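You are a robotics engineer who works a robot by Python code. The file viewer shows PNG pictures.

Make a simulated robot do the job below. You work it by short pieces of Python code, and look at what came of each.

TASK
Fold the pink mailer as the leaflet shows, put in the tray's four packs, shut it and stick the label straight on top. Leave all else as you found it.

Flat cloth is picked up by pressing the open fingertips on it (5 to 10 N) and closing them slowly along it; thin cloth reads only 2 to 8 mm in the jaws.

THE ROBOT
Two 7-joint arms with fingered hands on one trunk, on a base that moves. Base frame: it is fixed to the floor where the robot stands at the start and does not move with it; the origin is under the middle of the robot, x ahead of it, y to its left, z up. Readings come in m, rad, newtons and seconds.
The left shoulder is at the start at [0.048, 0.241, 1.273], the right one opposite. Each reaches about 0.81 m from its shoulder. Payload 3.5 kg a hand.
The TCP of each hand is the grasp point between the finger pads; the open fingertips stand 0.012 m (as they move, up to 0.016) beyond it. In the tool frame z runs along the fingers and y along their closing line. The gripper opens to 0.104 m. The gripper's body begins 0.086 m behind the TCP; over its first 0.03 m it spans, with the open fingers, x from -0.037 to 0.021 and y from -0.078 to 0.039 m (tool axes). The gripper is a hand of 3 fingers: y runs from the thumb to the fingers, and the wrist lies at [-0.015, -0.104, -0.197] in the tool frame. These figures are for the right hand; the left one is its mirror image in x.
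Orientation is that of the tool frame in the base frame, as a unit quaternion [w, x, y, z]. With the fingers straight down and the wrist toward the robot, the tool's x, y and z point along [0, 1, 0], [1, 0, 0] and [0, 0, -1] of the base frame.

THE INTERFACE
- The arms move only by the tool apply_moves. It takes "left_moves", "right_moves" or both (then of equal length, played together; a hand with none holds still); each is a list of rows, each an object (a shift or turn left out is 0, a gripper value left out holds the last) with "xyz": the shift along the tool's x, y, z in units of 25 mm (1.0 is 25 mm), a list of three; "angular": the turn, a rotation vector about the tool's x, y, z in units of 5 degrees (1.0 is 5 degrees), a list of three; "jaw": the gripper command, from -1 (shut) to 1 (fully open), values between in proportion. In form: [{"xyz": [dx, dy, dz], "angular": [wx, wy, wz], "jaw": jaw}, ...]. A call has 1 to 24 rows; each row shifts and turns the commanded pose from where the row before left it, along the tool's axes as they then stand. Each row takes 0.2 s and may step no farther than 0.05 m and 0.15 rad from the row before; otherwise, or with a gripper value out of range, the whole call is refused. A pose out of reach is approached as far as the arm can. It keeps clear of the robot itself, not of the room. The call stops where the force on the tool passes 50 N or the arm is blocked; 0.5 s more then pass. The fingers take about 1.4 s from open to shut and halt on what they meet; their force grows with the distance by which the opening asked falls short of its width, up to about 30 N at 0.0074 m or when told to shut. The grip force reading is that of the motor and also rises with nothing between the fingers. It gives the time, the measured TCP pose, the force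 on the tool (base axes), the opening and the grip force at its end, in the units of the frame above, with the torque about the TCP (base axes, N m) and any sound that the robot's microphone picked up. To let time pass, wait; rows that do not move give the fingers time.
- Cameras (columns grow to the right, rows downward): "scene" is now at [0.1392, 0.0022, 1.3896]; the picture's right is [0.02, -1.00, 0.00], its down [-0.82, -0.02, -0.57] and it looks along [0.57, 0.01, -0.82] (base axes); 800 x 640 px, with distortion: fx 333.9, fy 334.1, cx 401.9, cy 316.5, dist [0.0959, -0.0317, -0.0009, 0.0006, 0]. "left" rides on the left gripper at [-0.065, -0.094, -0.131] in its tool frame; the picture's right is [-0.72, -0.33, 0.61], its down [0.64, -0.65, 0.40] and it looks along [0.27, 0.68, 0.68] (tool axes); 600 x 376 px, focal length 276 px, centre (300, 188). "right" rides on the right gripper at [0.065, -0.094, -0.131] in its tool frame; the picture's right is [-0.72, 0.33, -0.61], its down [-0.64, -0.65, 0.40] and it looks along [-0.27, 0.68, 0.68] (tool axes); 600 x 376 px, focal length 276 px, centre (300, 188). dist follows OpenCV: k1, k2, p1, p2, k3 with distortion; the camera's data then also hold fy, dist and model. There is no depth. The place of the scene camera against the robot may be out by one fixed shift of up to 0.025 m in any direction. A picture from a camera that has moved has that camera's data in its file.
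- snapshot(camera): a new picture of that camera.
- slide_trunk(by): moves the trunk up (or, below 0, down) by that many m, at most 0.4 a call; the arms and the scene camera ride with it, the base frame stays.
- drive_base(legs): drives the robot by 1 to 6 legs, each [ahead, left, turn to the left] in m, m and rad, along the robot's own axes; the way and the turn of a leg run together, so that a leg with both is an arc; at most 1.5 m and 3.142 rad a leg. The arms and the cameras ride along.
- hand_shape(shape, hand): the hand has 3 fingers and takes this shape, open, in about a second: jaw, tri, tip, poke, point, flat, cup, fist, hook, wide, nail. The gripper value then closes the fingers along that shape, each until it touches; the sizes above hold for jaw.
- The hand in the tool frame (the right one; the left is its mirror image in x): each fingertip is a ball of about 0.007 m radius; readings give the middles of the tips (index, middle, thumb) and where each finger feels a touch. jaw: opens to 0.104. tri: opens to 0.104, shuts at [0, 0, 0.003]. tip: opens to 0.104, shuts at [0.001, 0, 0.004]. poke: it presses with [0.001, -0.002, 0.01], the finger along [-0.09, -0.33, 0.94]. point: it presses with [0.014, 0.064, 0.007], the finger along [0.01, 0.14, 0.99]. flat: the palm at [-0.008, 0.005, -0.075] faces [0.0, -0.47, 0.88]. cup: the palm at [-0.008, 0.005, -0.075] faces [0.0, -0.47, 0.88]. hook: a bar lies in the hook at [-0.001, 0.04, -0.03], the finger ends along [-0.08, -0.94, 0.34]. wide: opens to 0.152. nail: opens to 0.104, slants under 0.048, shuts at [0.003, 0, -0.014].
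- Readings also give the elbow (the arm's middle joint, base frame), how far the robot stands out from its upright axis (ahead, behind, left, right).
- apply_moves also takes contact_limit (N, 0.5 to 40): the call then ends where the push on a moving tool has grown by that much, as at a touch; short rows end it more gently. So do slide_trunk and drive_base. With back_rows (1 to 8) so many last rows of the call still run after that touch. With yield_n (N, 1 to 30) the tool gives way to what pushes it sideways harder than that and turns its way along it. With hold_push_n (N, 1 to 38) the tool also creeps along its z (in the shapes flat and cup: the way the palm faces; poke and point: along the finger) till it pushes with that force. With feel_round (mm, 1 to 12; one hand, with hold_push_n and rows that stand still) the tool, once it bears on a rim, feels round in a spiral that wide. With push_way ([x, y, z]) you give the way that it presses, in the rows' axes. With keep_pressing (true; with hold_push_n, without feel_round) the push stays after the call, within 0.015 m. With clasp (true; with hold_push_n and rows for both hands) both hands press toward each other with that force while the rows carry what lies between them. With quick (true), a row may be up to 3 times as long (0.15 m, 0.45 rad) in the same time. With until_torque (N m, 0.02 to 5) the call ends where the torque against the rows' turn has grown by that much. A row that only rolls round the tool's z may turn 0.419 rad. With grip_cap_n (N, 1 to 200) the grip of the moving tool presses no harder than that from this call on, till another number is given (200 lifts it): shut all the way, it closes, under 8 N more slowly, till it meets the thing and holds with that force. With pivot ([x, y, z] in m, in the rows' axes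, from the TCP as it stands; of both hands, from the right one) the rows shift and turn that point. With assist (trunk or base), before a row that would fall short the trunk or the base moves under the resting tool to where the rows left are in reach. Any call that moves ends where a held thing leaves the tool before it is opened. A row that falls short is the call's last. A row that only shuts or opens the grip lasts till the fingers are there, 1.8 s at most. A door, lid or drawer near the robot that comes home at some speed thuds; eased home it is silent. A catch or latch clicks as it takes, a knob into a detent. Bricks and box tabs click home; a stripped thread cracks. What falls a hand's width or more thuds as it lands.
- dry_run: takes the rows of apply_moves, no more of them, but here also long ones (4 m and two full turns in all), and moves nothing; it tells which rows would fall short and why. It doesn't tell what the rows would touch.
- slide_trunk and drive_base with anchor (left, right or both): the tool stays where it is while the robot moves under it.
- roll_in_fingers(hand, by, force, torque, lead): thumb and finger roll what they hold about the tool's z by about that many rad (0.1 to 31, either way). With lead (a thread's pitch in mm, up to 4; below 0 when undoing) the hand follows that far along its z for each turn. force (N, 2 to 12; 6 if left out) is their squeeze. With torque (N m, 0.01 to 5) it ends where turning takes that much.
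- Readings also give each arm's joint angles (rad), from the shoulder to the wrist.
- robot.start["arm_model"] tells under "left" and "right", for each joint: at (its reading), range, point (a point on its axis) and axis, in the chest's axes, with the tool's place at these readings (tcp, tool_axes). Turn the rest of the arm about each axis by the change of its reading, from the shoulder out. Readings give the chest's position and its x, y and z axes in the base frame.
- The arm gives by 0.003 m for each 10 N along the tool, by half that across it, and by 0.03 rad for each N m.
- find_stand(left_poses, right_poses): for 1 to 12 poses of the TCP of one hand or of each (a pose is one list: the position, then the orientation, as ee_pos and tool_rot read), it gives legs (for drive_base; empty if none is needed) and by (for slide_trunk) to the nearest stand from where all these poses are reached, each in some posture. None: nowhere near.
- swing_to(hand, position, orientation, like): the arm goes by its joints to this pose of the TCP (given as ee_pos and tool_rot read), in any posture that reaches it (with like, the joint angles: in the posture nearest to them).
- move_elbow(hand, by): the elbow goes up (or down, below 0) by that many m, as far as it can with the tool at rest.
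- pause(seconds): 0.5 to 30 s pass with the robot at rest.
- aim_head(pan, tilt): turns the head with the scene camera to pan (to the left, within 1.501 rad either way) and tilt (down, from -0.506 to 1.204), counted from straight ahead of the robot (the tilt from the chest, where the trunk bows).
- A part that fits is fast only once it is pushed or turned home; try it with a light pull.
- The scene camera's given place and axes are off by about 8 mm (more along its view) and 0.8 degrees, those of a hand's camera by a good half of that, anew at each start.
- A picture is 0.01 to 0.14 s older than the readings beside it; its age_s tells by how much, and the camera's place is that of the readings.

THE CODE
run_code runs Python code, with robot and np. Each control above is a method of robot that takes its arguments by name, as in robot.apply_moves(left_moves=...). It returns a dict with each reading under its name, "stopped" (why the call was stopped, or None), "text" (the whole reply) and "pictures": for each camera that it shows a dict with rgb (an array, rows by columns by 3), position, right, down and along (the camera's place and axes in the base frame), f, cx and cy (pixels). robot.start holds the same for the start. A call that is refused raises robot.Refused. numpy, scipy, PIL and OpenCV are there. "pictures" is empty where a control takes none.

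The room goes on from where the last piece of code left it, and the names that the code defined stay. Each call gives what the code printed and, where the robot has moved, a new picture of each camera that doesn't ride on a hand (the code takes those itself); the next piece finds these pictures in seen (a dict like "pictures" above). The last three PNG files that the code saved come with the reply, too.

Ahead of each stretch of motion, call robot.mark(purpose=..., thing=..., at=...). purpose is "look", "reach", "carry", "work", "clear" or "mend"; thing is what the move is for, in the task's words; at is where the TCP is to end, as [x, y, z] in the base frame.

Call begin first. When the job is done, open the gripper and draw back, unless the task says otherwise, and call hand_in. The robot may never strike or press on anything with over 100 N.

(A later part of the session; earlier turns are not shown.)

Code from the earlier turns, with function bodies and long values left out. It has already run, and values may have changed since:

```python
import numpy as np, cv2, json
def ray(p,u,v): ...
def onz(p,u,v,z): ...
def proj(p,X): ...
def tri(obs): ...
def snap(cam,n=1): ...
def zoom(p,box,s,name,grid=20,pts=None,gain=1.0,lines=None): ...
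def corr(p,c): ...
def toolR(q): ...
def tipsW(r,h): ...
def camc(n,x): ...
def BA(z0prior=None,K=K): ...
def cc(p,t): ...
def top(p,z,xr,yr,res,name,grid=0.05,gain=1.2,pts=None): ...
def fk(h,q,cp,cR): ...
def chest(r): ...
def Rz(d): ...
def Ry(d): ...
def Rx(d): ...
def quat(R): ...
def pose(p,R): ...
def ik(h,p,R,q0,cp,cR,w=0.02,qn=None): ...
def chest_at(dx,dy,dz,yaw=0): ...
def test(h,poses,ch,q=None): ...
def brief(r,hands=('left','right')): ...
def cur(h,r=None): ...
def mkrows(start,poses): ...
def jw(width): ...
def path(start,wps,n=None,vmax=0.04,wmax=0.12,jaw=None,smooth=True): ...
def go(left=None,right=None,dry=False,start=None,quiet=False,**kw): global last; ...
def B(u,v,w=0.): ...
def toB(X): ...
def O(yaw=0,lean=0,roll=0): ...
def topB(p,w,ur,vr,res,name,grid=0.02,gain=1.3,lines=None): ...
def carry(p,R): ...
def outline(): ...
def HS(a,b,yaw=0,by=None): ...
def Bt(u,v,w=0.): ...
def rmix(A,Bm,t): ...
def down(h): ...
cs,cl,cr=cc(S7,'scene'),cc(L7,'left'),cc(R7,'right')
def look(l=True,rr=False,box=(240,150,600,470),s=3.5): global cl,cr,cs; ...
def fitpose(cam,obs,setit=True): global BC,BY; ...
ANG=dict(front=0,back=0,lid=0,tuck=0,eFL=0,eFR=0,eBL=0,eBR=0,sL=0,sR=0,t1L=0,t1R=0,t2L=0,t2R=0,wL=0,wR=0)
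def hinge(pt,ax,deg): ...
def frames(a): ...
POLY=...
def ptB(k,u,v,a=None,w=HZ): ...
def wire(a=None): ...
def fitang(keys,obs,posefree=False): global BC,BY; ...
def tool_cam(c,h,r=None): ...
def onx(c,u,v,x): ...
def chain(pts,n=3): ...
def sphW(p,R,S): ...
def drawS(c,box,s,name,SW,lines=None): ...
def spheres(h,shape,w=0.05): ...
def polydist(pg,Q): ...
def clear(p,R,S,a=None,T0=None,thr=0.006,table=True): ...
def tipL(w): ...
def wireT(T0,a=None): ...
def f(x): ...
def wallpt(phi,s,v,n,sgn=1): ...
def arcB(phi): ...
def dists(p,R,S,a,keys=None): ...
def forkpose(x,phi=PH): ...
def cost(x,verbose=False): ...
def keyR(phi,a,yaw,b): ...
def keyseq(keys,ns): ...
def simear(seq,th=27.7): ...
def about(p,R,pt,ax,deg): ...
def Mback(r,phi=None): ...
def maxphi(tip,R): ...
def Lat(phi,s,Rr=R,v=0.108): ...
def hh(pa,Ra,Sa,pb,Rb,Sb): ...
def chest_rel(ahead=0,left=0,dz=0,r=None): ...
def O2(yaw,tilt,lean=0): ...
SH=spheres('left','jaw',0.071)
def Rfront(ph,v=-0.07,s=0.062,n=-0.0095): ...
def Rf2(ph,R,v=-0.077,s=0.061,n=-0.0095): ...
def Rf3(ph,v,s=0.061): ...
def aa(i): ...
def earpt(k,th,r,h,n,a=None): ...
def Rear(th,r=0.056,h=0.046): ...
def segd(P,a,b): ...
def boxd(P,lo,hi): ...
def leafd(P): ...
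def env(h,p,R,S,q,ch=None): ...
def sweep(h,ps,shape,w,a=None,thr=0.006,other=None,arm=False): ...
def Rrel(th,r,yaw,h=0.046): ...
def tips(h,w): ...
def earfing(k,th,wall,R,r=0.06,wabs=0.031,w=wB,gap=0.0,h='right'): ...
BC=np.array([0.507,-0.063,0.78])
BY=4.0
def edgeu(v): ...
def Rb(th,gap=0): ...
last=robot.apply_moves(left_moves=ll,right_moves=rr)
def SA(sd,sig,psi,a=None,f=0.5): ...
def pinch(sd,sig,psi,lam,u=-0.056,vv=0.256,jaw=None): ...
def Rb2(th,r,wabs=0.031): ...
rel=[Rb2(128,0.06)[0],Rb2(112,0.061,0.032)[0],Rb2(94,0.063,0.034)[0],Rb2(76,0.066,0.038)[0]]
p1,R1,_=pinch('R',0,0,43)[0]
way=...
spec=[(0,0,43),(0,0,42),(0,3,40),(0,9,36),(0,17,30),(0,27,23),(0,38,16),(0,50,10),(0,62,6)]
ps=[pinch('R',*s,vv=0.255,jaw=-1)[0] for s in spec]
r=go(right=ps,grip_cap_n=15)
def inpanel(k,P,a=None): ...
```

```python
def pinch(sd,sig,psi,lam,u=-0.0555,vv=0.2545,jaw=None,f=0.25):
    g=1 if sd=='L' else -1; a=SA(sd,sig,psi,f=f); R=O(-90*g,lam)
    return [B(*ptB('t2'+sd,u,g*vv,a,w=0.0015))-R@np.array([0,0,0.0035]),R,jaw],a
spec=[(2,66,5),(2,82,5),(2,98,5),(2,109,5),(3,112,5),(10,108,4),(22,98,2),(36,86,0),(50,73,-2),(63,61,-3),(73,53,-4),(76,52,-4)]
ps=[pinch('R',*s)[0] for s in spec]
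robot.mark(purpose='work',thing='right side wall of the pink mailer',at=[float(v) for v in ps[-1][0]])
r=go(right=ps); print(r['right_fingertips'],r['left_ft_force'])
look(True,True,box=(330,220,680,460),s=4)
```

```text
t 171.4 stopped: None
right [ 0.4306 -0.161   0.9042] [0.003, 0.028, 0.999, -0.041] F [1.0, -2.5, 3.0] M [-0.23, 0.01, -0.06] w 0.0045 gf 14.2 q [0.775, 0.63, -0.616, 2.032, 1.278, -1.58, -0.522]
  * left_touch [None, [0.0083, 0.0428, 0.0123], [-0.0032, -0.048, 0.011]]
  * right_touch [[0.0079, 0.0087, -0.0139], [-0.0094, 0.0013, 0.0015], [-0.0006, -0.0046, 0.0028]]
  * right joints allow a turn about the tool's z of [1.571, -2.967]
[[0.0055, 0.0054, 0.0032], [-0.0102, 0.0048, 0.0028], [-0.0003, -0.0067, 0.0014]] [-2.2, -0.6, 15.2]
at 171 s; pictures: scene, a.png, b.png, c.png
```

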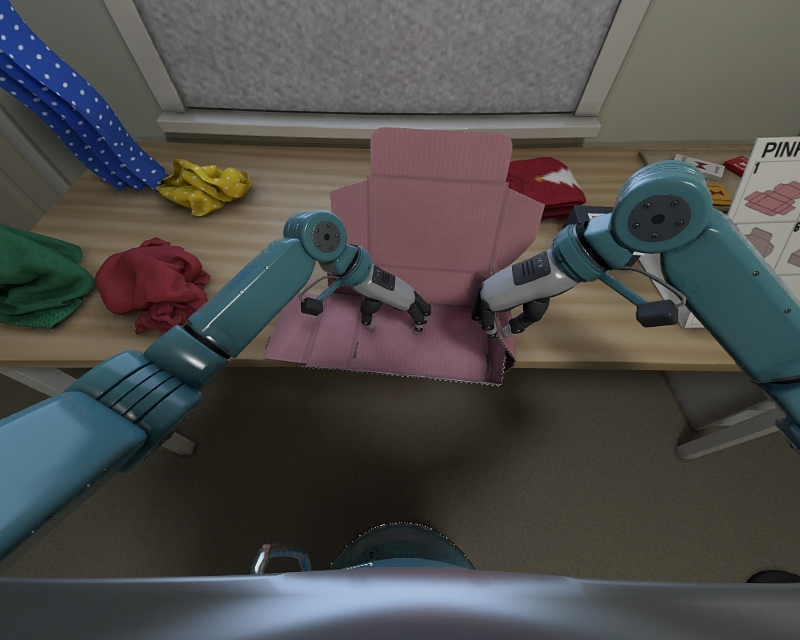

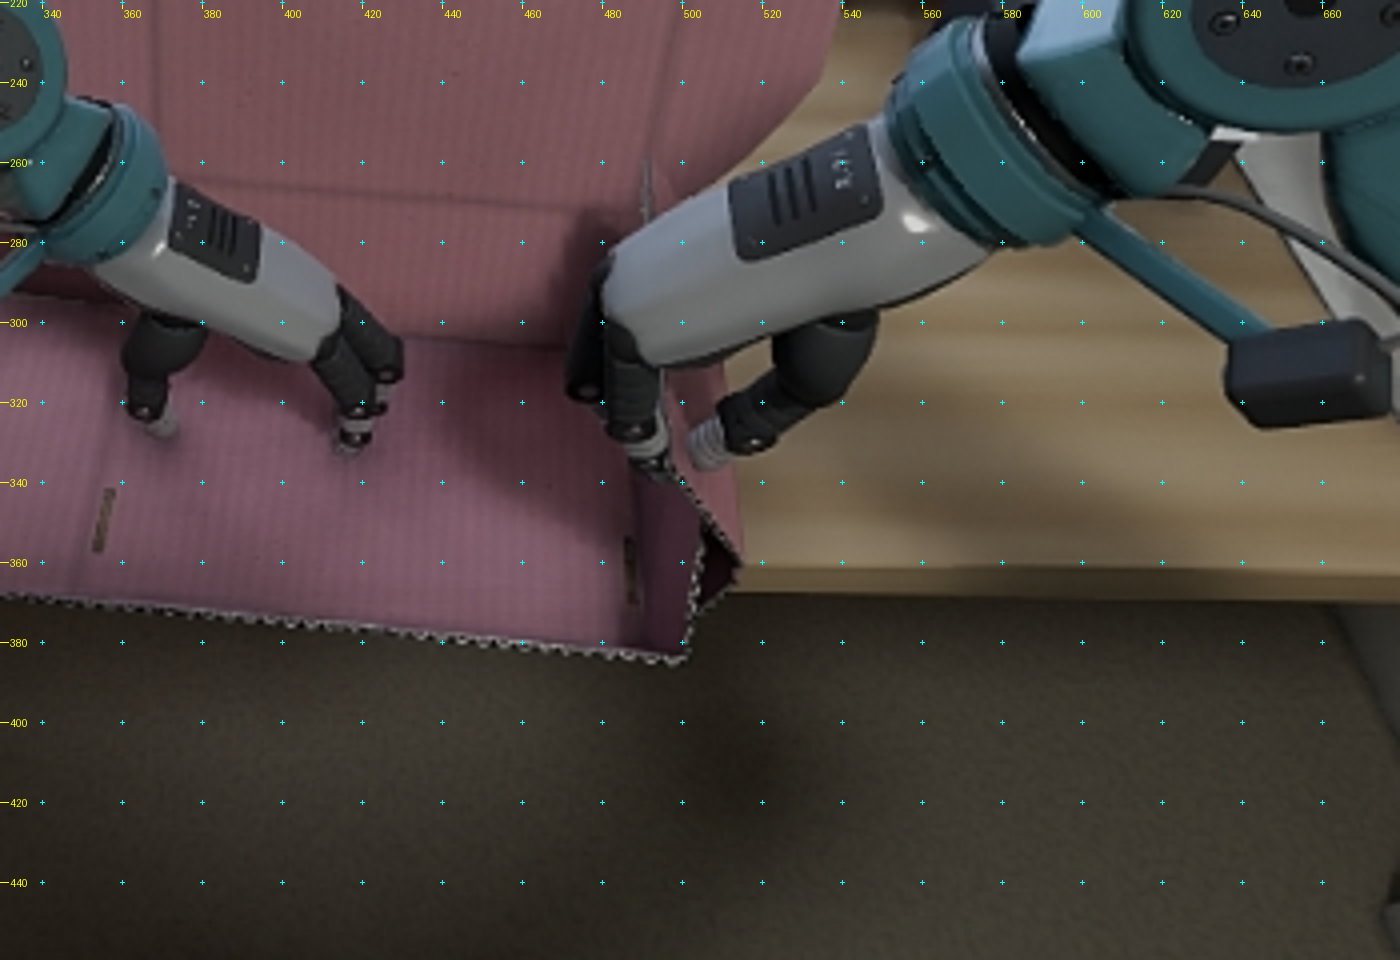

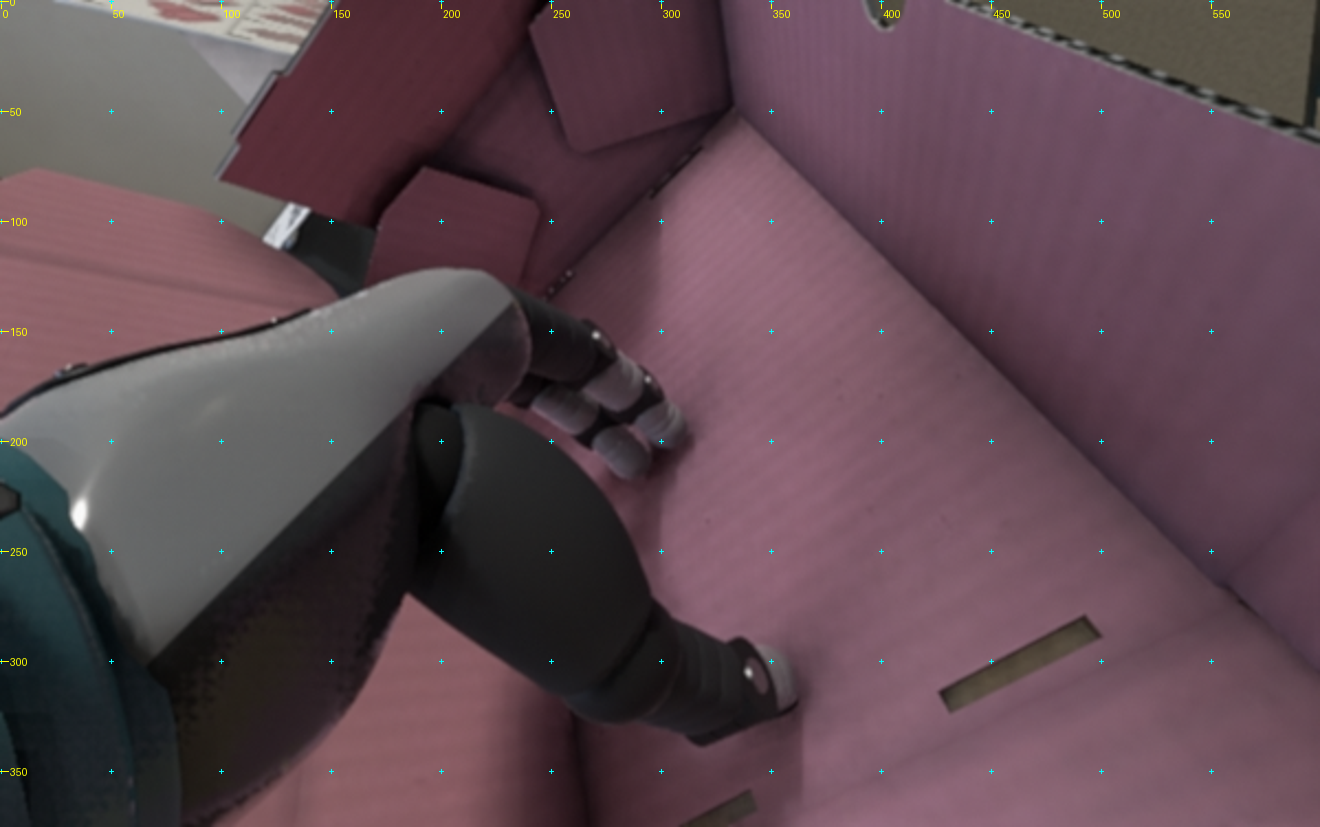

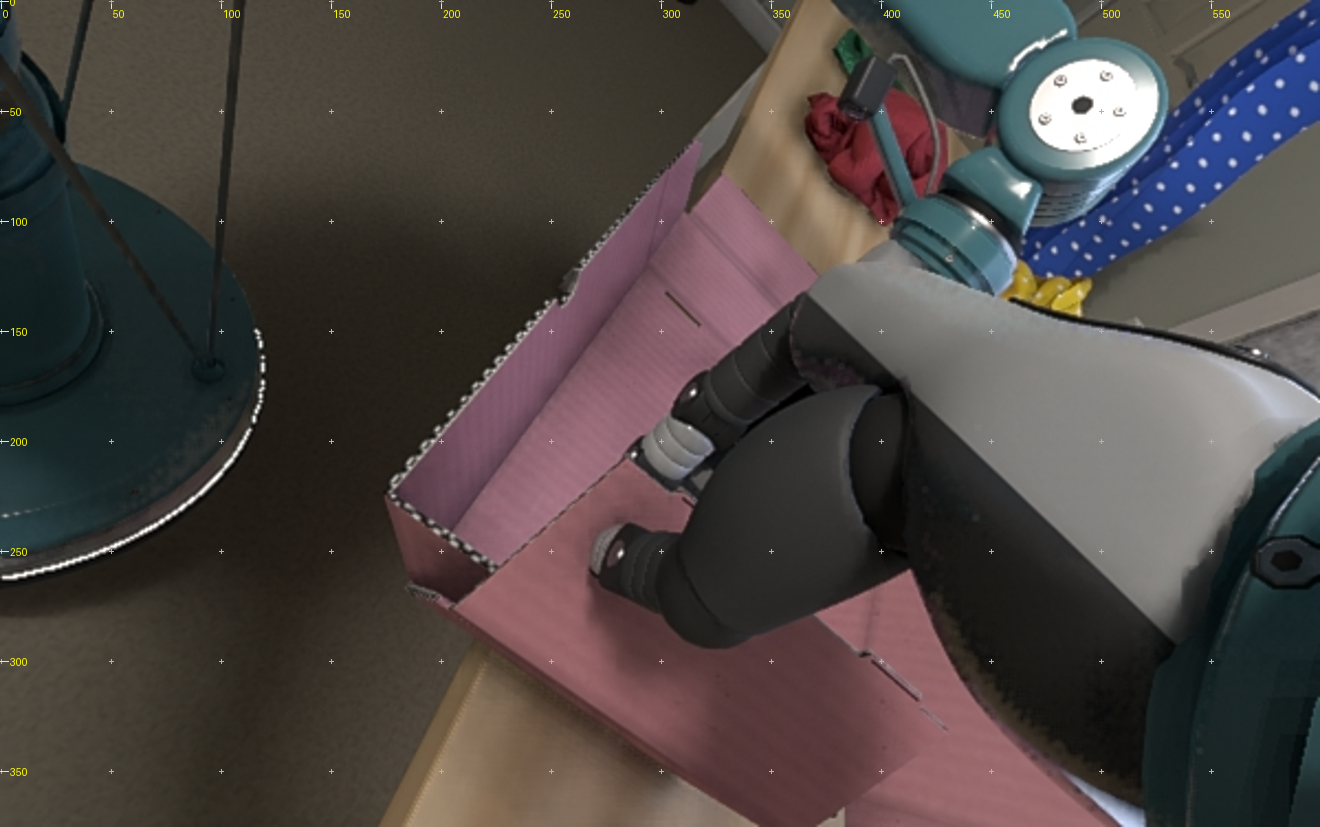

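```python
ANG.update(sR=72,t1R=10,t2R=42,eFR=80,eBR=80)
fitang(['sR','t2R'],[(cl,'t2R',0.0737,-0.273,(98.5,81.5)),(cs,'t2R',0.0737,-0.273,(491,259.5)),(cr,'t2R',-0.0742,-0.273,(284.5,208.5)),(cr,'t2R',-0.077,-0.2025,(205,275)),(cs,'sR',-0.08,-0.1955,(514,364))])
fitang(['front','eFR'],[(cl,'eFR',-0.082,-0.194,(264,68.5)),(cl,'eFR',-0.136,-0.194,(240,11.5)),(cr,'front',-0.1525,-0.1193,(176,223)),(cl,'front',-0.1415,0,(402,13))])
fitang(['back','eBR'],[(cl,'eBR',0.082,-0.194,(245,92)),(cl,'eBR',0.134,-0.194,(192.5,76)),(cs,'lid',0.304,0.111,(368,178))])
def AW(sd,a,w,u): return B(u,(0.123-a)*(1 if sd=='L' else -1),w)
def toAW(sd,P): q=toB(P); return np.round([0.123-q[1]*(1 if sd=='L' else -1),q[2],q[0]],4)
print([toAW('R',t) for t in tipsW(last,'right')])
def thumbat(sd,a,w,u,lam,op):
    h='left' if sd=='L' else 'right'; R=O(-90 if sd=='L' else 90,lam); return [AW(sd,a,w,u)-R@tips(h,op)[2],R,jw(op)]
spec=[(0.004,0.12,-0.055,-1,0.014),(-0.012,0.119,-0.052,6,0.028),(-0.034,0.114,-0.046,14,0.042),(-0.056,0.106,-0.038,22,0.056),(-0.073,0.094,-0.03,30,0.07),(-0.082,0.078,-0.022,38,0.084),(-0.084,0.062,-0.015,45,0.098),(-0.083,0.05,-0.011,50,0.104),(-0.082,0.046,-0.01,52,0.104)]
ps=[thumbat('R',*s) for s in spec]
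st_=[(70,52),(62,52),(52,52),(43,52)]+[(36,52)]*5
sweep('right',ps,'jaw',0.1,a=lambda i:SA('R',*st_[i],a=dict(ANG,eFR=70,eBR=74),f=0.2),thr=0.012,other=(*cur('left'),SH),arm=True)
```

```text
{'sR': np.float64(76.4), 't2R': np.float64(41.6)}  res [-3.4  1.8 -0.9 -0.2 -0.3 -0.3  2.6  3.7  1.4  0.1]
{'front': np.float64(62.4), 'eFR': np.float64(94.0)}  res [-3.9  5.2 -1.8 -2.1  1.7  2.1  0.8 -6. ]
{'back': np.float64(68.1), 'eBR': np.float64(87.4)}  res [ 1.2  0.9 -0.8 -1.3 -0.2 -2.4]
[array([ 0.0205,  0.1205, -0.0628]), array([ 0.0198,  0.1211, -0.0471]), array([ 0.0085,  0.1234, -0.0571])]
0 [-0.055 -0.104  0.123] t2R:t0+[-4] | knuck-m6 97 |  q4 2.01 q6 -1.54
1 [-0.052 -0.113  0.124] t2R:t1_[-6] | knuck-m4 107 |  q4 1.99 q6 -1.46
2 [-0.046 -0.13   0.124] t2R:t1_[-6] | knuck-m3 119 |  q4 1.94 q6 -1.40
3 [-0.038 -0.147  0.122] t2R:t0_[-6] | knuck-m0 130 |  q4 1.84 q6 -1.38
4 [-0.03  -0.16   0.118] t2R:t0_[-1] | knuck-m0 137 |  q4 1.72 q6 -1.40
5 [-0.022 -0.167  0.111] t2R:t0_[9] | knuck-m0 141 |  q4 1.58 q6 -1.44
6 [-0.015 -0.169  0.104] t2R:t0_[11] | knuck-m0 140 |  q4 1.45 q6 -1.49
7 [-0.011 -0.17   0.098] t1R:t0_[11] t2R:t0_[10] | knuck-m0 142 |  q4 1.34 q6 -1.54
8 [-0.01  -0.17   0.095] t1R:t0_[10] t2R:t0_[10] | knuck-m0 144 |  q4 1.29 q6 -1.56
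at 171 s; pictures: none, as the robot has not moved
```

```python
robot.mark(purpose='reach',thing='right side wall of the pink mailer',at=[float(v) for v in ps[-1][0]])
r=go(right=ps,grip_cap_n=200); print(r['right_fingertips'],r['left_ft_force'])
look(True,True,box=(330,220,680,460),s=4)
```

```text
t 173.6 stopped: None
right [ 0.4753 -0.2256  0.8717] [0.008, 0.021, 0.896, 0.443] F [-0.1, 0.7, 0.7] M [0.0, 0.01, 0.01] w 0.0946 gf 0.1 q [0.447, 0.531, -0.117, 1.26, 2.107, -1.548, -1.592]
  * left_touch [None, [0.0078, 0.0404, 0.0118], [-0.0047, -0.0467, 0.011]]
  * right joints allow a turn about the tool's z of [1.222, -1.745]
[[0.0057, 0.0563, 0.0024], [-0.0115, 0.055, 0.0041], [-0.0002, -0.0618, 0.0006]] [3.6, 0.3, 15.0]
at 174 s; pictures: scene, a.png, b.png, c.png
```

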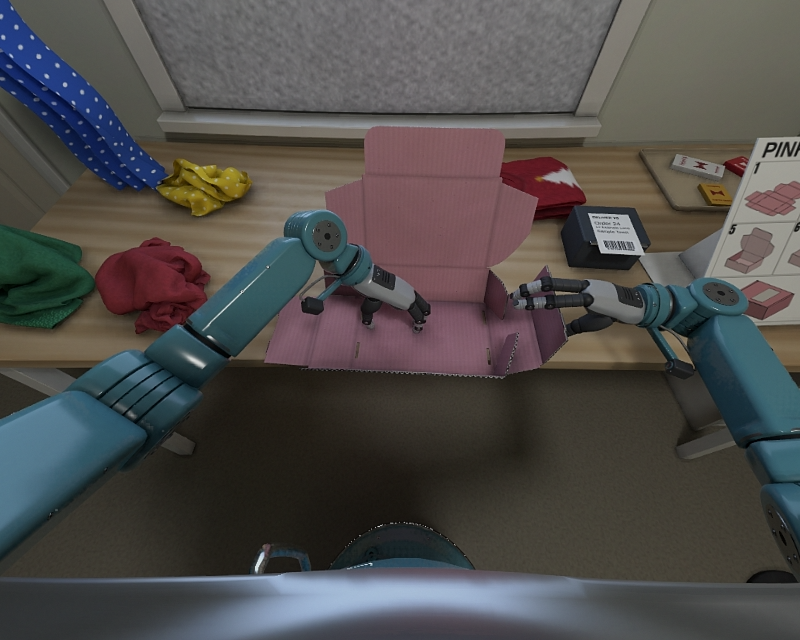

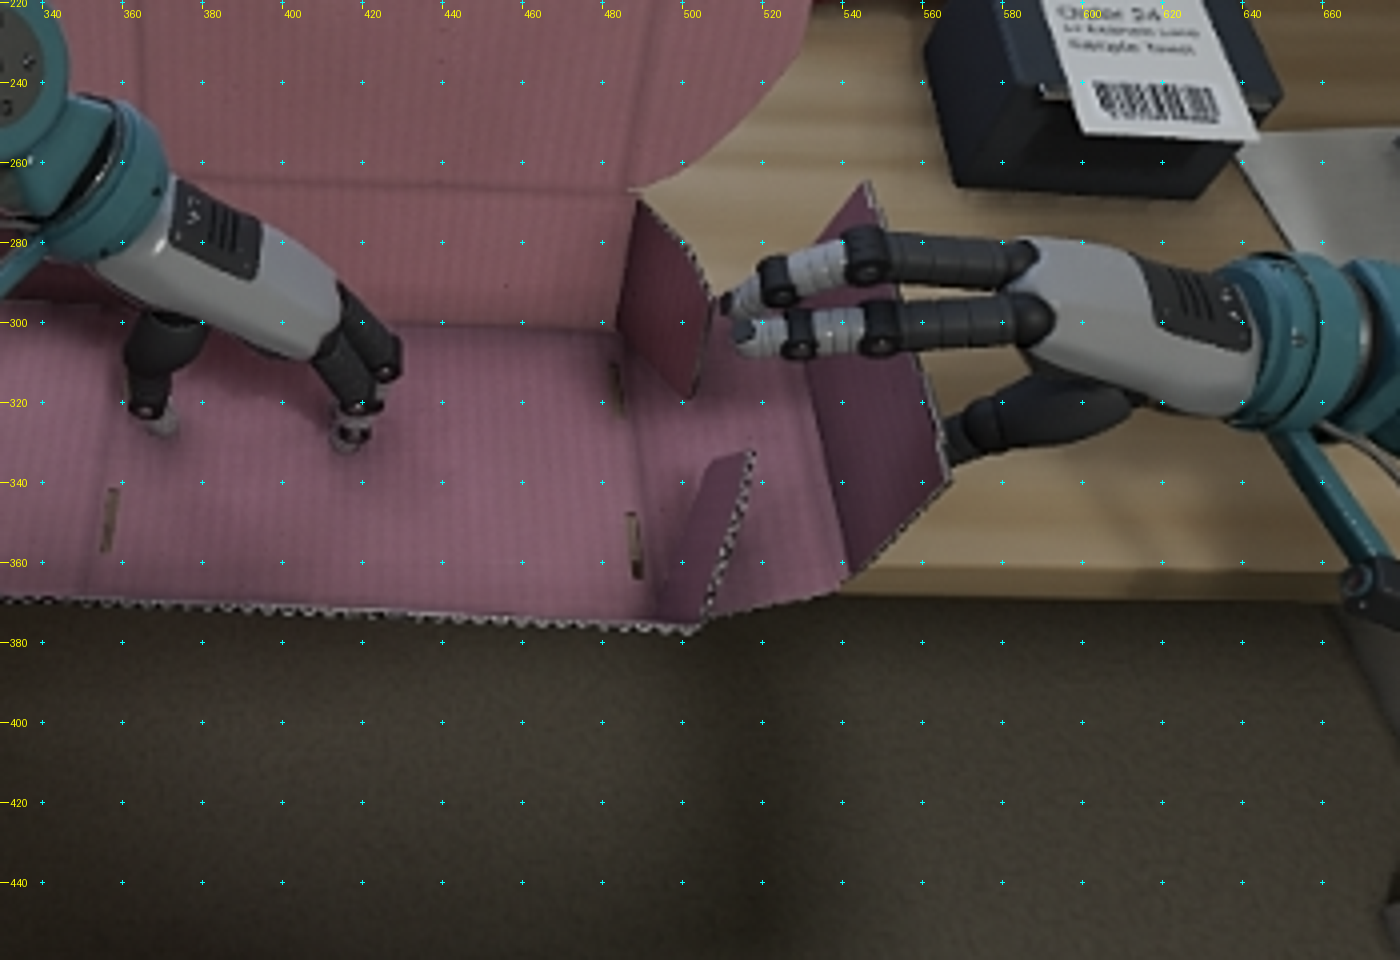

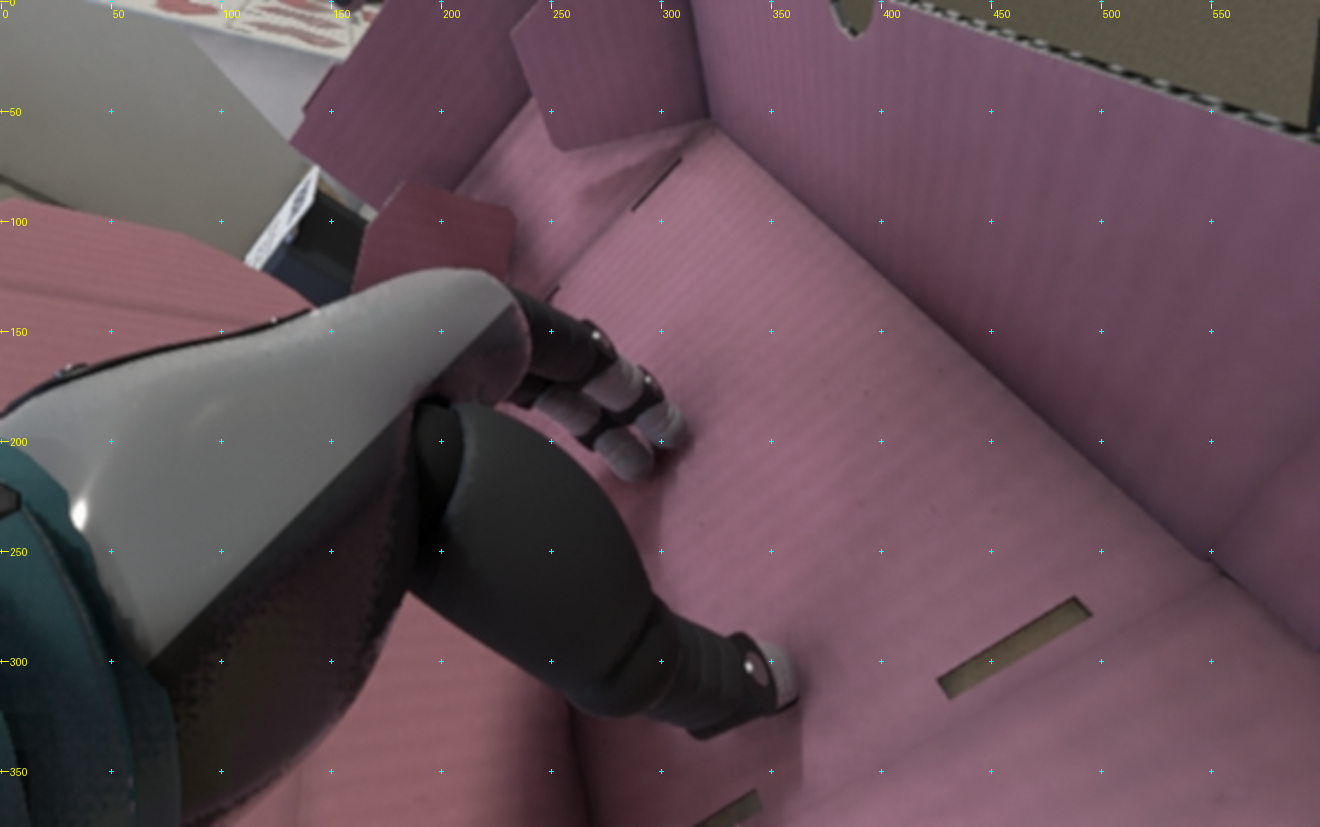

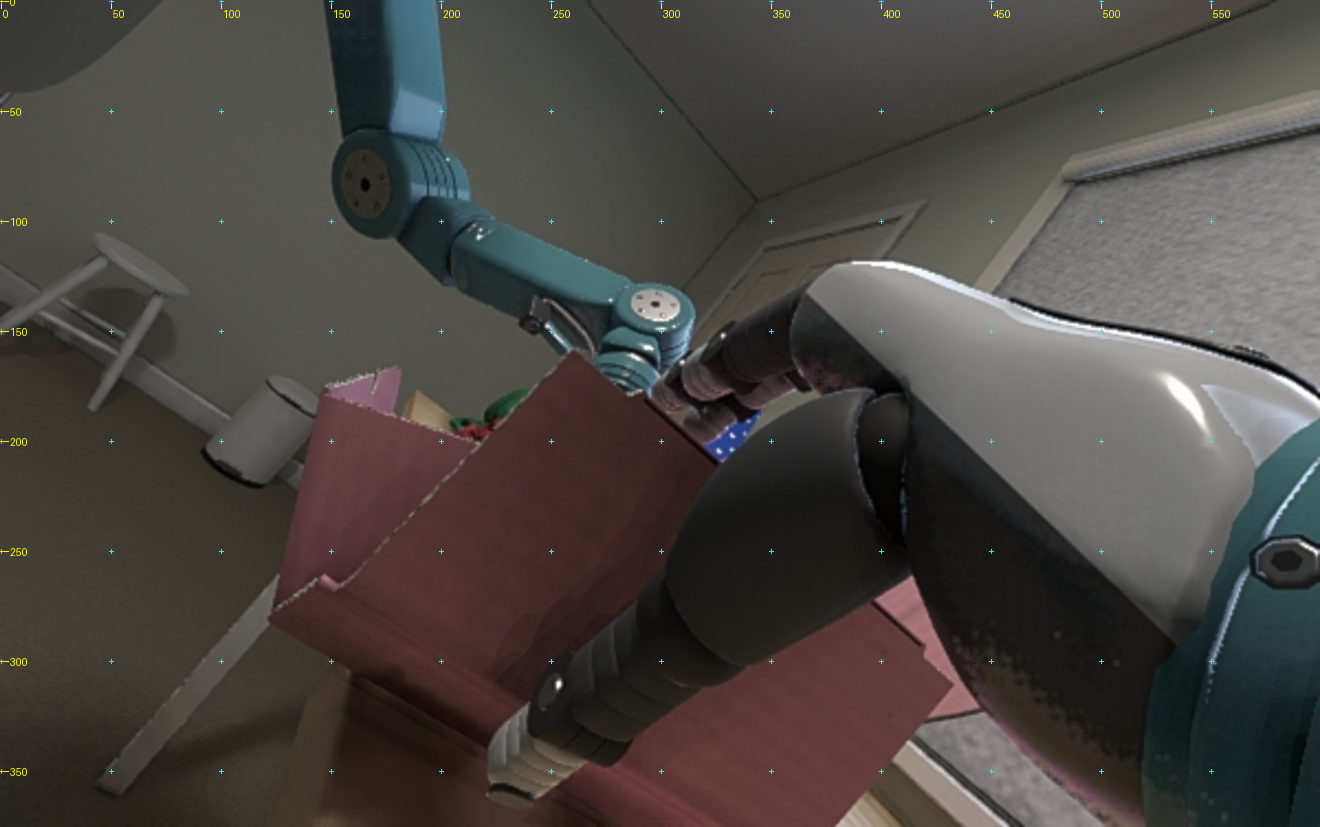

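```python
ANG.update(sR=32,t1R=2,t2R=50,eFR=70,eBR=74)
obs=[(cs,'floor',-0.042,0.1167,(356.7,349.5)),(cs,'floor',-0.042,-0.1167,(488,355.7)),(cs,'floor',0.042,-0.1167,(484,316.7)),(cl,'floor',-0.042,0.1167,(461,294)),(cl,'floor',-0.042,-0.1167,(298,83.5)),
(cs,'t2R',0.0737,-0.273,(546.3,264.7)),(cs,'t2R',-0.0742,-0.273,(567,339.5)),(cl,'t2R',0.0737,-0.273,(131.5,65)),(cr,'t2R',-0.0742,-0.273,(262,158.5)),(cr,'t2R',0.0737,-0.273,(433,311)),(cr,'t2R',-0.077,-0.2025,(155,266.5)),(cs,'t2R',-0.077,-0.2025,(542,363))]
fitang(['sR','t2R'],obs,posefree=True)
fitang(['front','eFR'],[(cl,'eFR',-0.082,-0.194,(254,68)),(cl,'eFR',-0.136,-0.194,(231.5,15)),(cr,'front',-0.1525,-0.1193,(147,175)),(cs,'eFR',-0.136,-0.194,(517.5,332.5)),(cs,'front',-0.1525,-0.1193,(504,377))])
fitang(['back','eBR'],[(cl,'eBR',0.082,-0.194,(233,97)),(cl,'eBR',0.134,-0.194,(183,82)),(cs,'eBR',0.082,-0.194,(502.5,319)),(cs,'back',0.1505,-0.114,(487,267))])
zoom(cr,(0,0,600,376),2.2,'c.png',lines=wire(),grid=50); zoom(cl,(0,0,600,376),2.2,'b.png',lines=wire(),grid=50)
print([toAW('R',t) for t in tipsW(last,'right')],[toB(t) for t in tipsW(last,'left')])
```

```text
{'sR': np.float64(33.7), 't2R': np.float64(47.1)} (array([ 0.5008, -0.0572,  0.78  ]), np.float64(-0.5141283220443518)) res [ 1.2 -0.5  0.7 -0.1  0.3  0.1  0.5  0.8 -0.2 -2.1  0.7 -0.4  0.6  1.1 -4.4 -3.7 -3.   2.6 -1.3  0.4  2.6  0.5  1.7  1.4]
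{'front': np.float64(62.9), 'eFR': np.float64(74.1)}  res [-3.7  0.1 -3.6 -6.5  5.   1.1 -1.9 -2.2  1.3 -0.3]
{'back': np.float64(66.1), 'eBR': np.float64(78.0)}  res [ 1.5 -3.5 -2.4 -3.3 -2.4  1.   0.4  0.7]
[array([-0.0094,  0.135 , -0.0282]), array([-0.0094,  0.1329, -0.011 ]), array([-0.0827,  0.0422, -0.0253])] [array([0.0019, 0.0135, 0.0111]), array([0.019 , 0.0142, 0.0111]), array([0.0064, 0.0965, 0.0121])]
at 174 s; pictures: c.png, b.png
```

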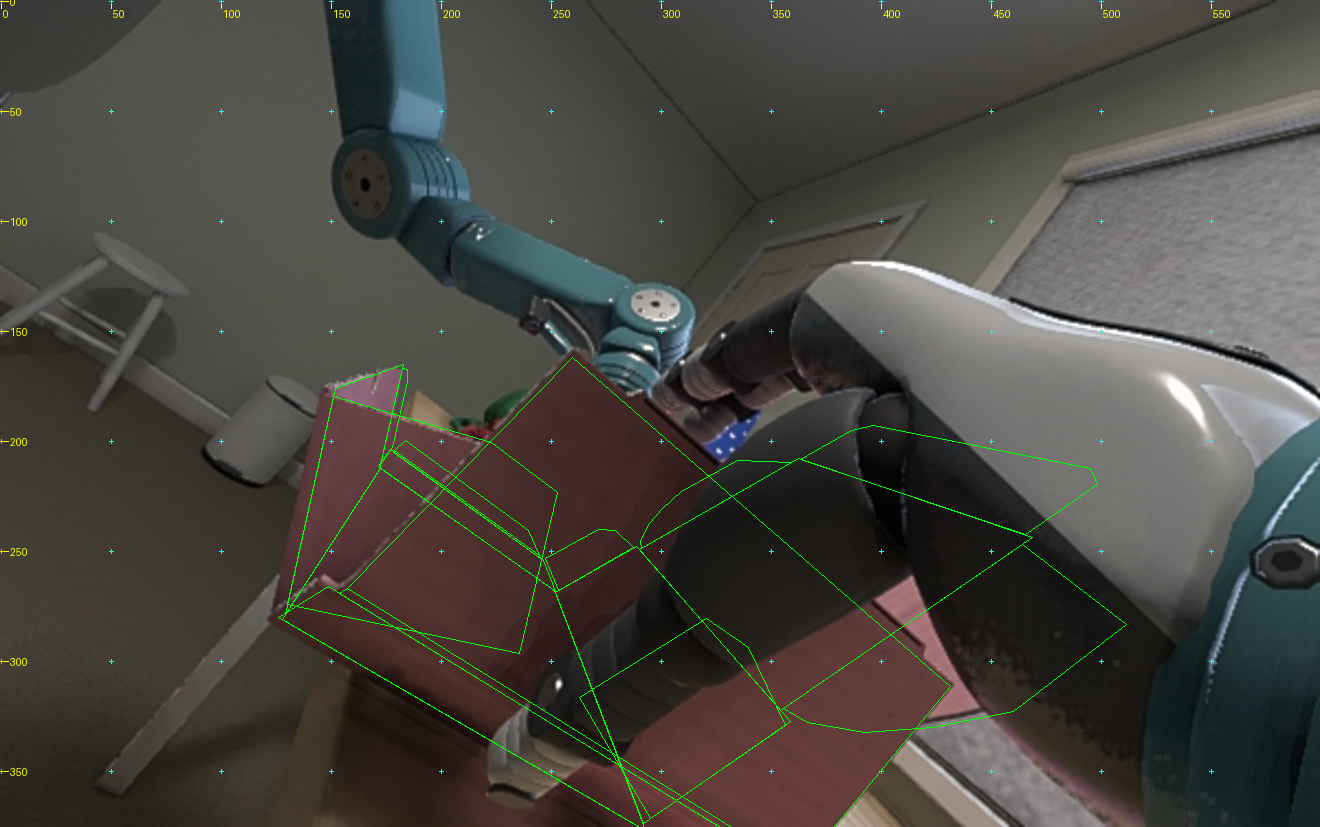

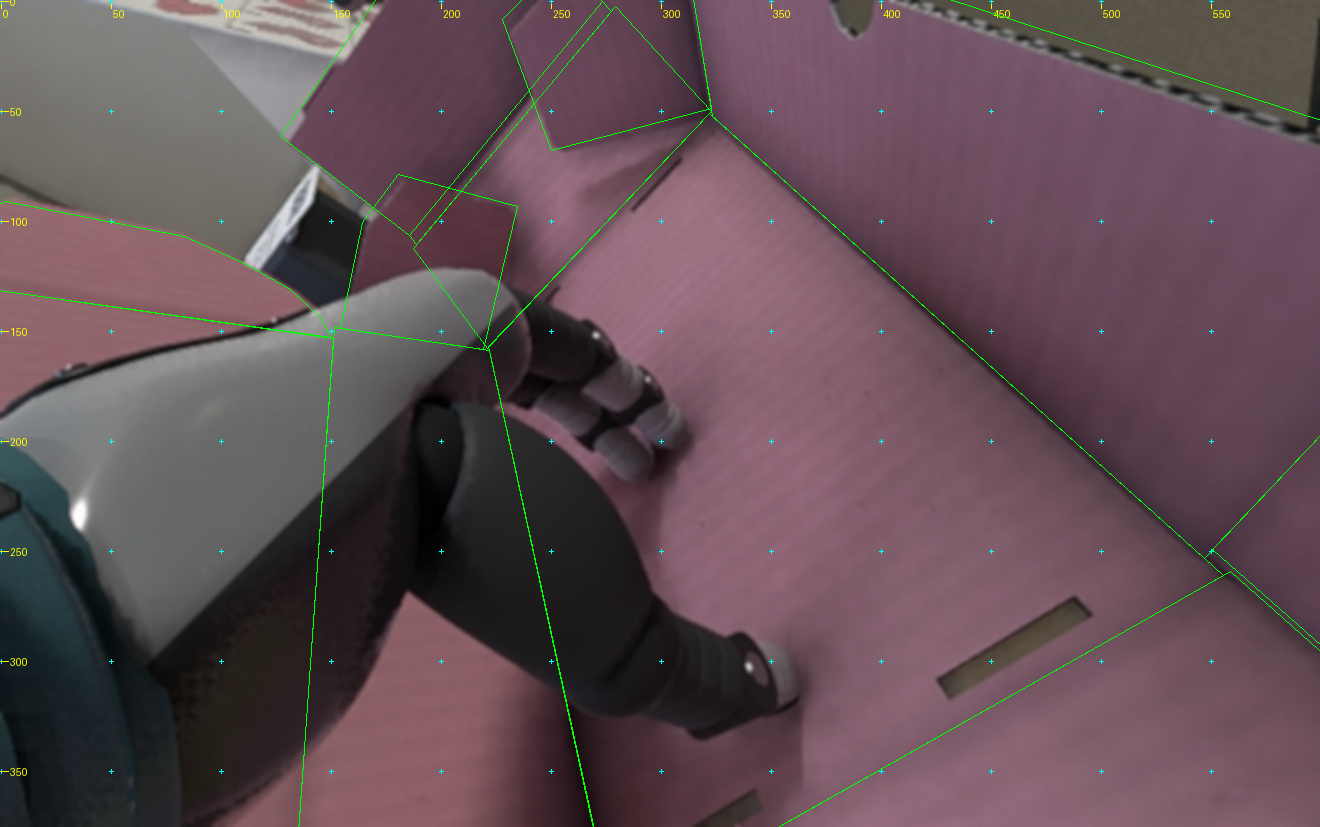

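```python
def mind(p,R,S,a,keys,sel=None):
    W=sphW(p,R,S if sel is None else S[sel]); Q=(W[:,:3]-BC)@Rz(BY); T=frames(a); m=1
    for k in keys:
        M=T[k]; m=min(m,(polydist(POLY[k],(Q-M[:3,3])@M[:3,:3])-W[:,3]).min())
    return m
def scoop(sd,sig,psi,st,lam,u,op=0.104,f=0.05):
    h='left' if sd=='L' else 'right'; a=SA(sd,sig,psi,f=f); S=spheres(h,'jaw',op); c,s=np.cos(np.radians(sig)),np.sin(np.radians(sig))
    for n in np.arange(0.03,0.005,-0.0005):
        q=thumbat(sd,-st*c-n*s,0.002+st*s-n*c,u,lam,op)
        if mind(q[0],q[1],S,a,['s'+sd,'t1'+sd,'t2'+sd],slice(20,30))<=0.0003: break
    return q,a
def roll(sd,beta,wt,op=None,rho=0.057,u=-0.003,at=-0.0092):
    F=np.array([0.002+rho*np.sin(np.radians(beta)),0.079+rho*np.cos(np.radians(beta))]); d=F-[at,wt]
    lam=np.degrees(np.arctan2(d[1],d[0])); o=np.linalg.norm(d)-0.015
    return thumbat(sd,at,wt,u,lam,o if op is None else op),lam,o
sp=[(36,49,0.074,54,-0.02),(46,49,0.072,57,-0.013),(58,49,0.069,59,-0.007),(70,49,0.066,60,-0.004),(81,49,0.064,60,-0.003),(89,49,0.062,60,-0.003)]
SC=[scoop('R',*s) for s in sp]
sweep('right',[q[0] for q in SC],'jaw',0.104,a=lambda i:SC[i][1],thr=0.012,other=(*cur('left'),SH),arm=True)
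for b,wt in ((40,0.06),(55,0.057),(70,0.054),(85,0.05),(100,0.046),(115,0.041),(130,0.036),(145,0.031),(158,0.027),(168,0.025)):
    q,lam,o=roll('R',b,wt); psi=b+9; a=SA('R',90,psi,f=np.interp(psi,[110,180],[0.1,0.35]))
    print(b,round(lam),round(o,3),clear(q[0],q[1],spheres('right','jaw',o),a,thr=0.006),hh(*cur('left'),SH,q[0],q[1],spheres('right','jaw',o)))
```

```text
0 [-0.02  -0.157  0.086] sR:t0_[3] t1R:t1_[0] t2R:t1_[0] | knuck-m0 131 |  q4 1.18 q6 -1.59
1 [-0.013 -0.15   0.098] sR:t0_[2] t1R:t1_[0] t2R:t1_[1] | knuck-m0 129 |  q4 1.16 q6 -1.60
2 [-0.007 -0.139  0.109] sR:t0_[-0] t1R:t1_[0] t2R:t1_[2] | knuck-m0 123 |  q4 1.15 q6 -1.59
3 [-0.004 -0.127  0.114] sR:t0_[-0] t1R:t1_[2] t2R:t1_[5] | knuck-m0 115 |  q4 1.16 q6 -1.57
4 [-0.003 -0.114  0.117] sR:t0_[0] t1R:t1_[4] t2R:t1_[8] | knuck-m0 105 |  q4 1.19 q6 -1.54
5 [-0.003 -0.106  0.117] sR:t0_[0] t1R:t1_[5] t2R:t1_[10] | knuck-m0 97 |  q4 1.20 q6 -1.52
40 53 0.064 sR:t0_[0] t2R:i0_[-3] knuck-m0 93
55 43 0.065 sR:t0_[0] t2R:i0_[-3] knuck-m0 82
70 34 0.064 sR:t0_[0] t2R:i0_[-3] i7-m0 73
85 27 0.061 sR:t0_[0] t2R:i0_[-2] i6-m0 64
100 19 0.056 sR:t0_[0] t2R:i0_[-2] i6-m0 60
115 12 0.049 sR:t0_[0] t2R:i0_[-2] i6-m3 61
130 7 0.04 sR:t0_[0] t2R:i0_[-2] i6-m4 63
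145 2 0.029 sR:t0_[0] t2R:i0_[-2] i6-m6 63
158 -1 0.018 sR:t0_[0] t2R:i0_[-3] i6-m6 66
168 -4 0.008 sR:t0_[0] t2R:i0_[-3] i6-m6 69
at 174 s; pictures: none, as the robot has not moved
```

```python
ps=[q[0] for q in SC]
ps+=[thumbat('R',-0.0092,0.0615,-0.003,58,0.09),thumbat('R',-0.0092,0.061,-0.003,56,0.076),roll('R',40,0.06,0.064)[0],roll('R',51,0.058,0.064)[0],roll('R',63,0.0555,0.064)[0],roll('R',75,0.053,0.064)[0],roll('R',85,0.05,0.06)[0]]
robot.mark(purpose='work',thing='right inner wall of the pink mailer',at=[float(v) for v in roll('R',168,0.025)[0][0]])
r=go(right=ps); print(r['right_fingertips'],r['left_ft_force'],[toAW('R',t) for t in tipsW(last,'right')])
look(True,True,box=(330,220,680,460),s=4)
```

```text
t 176.9 stopped: None
right [ 0.4979 -0.1577  0.8507] [-0.001, 0.006, 0.974, 0.228] F [0.6, -2.7, 2.2] M [-0.14, 0.04, 0.01] w 0.083 gf 10.8 q [0.623, 0.532, -0.412, 1.48, 1.688, -1.34, -1.25]
  * left_touch [None, [0.0082, 0.0412, 0.0123], [-0.0043, -0.0491, 0.011]]
  * right_touch [[0.009, 0.0351, -0.041], None, [-0.001, -0.0423, 0.0058]]
  * right joints allow a turn about the tool's z of [2.618, -2.094]
[[0.0057, 0.0404, 0.005], [-0.0111, 0.0423, 0.004], [-0.0002, -0.0478, 0.0038]] [2.3, 1.7, 14.0] [array([ 0.0609,  0.0842, -0.0075]), array([0.0621, 0.0858, 0.0093]), array([-0.0187,  0.0461, -0.002 ])]
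at 177 s; pictures: scene, a.png, b.png, c.png
```

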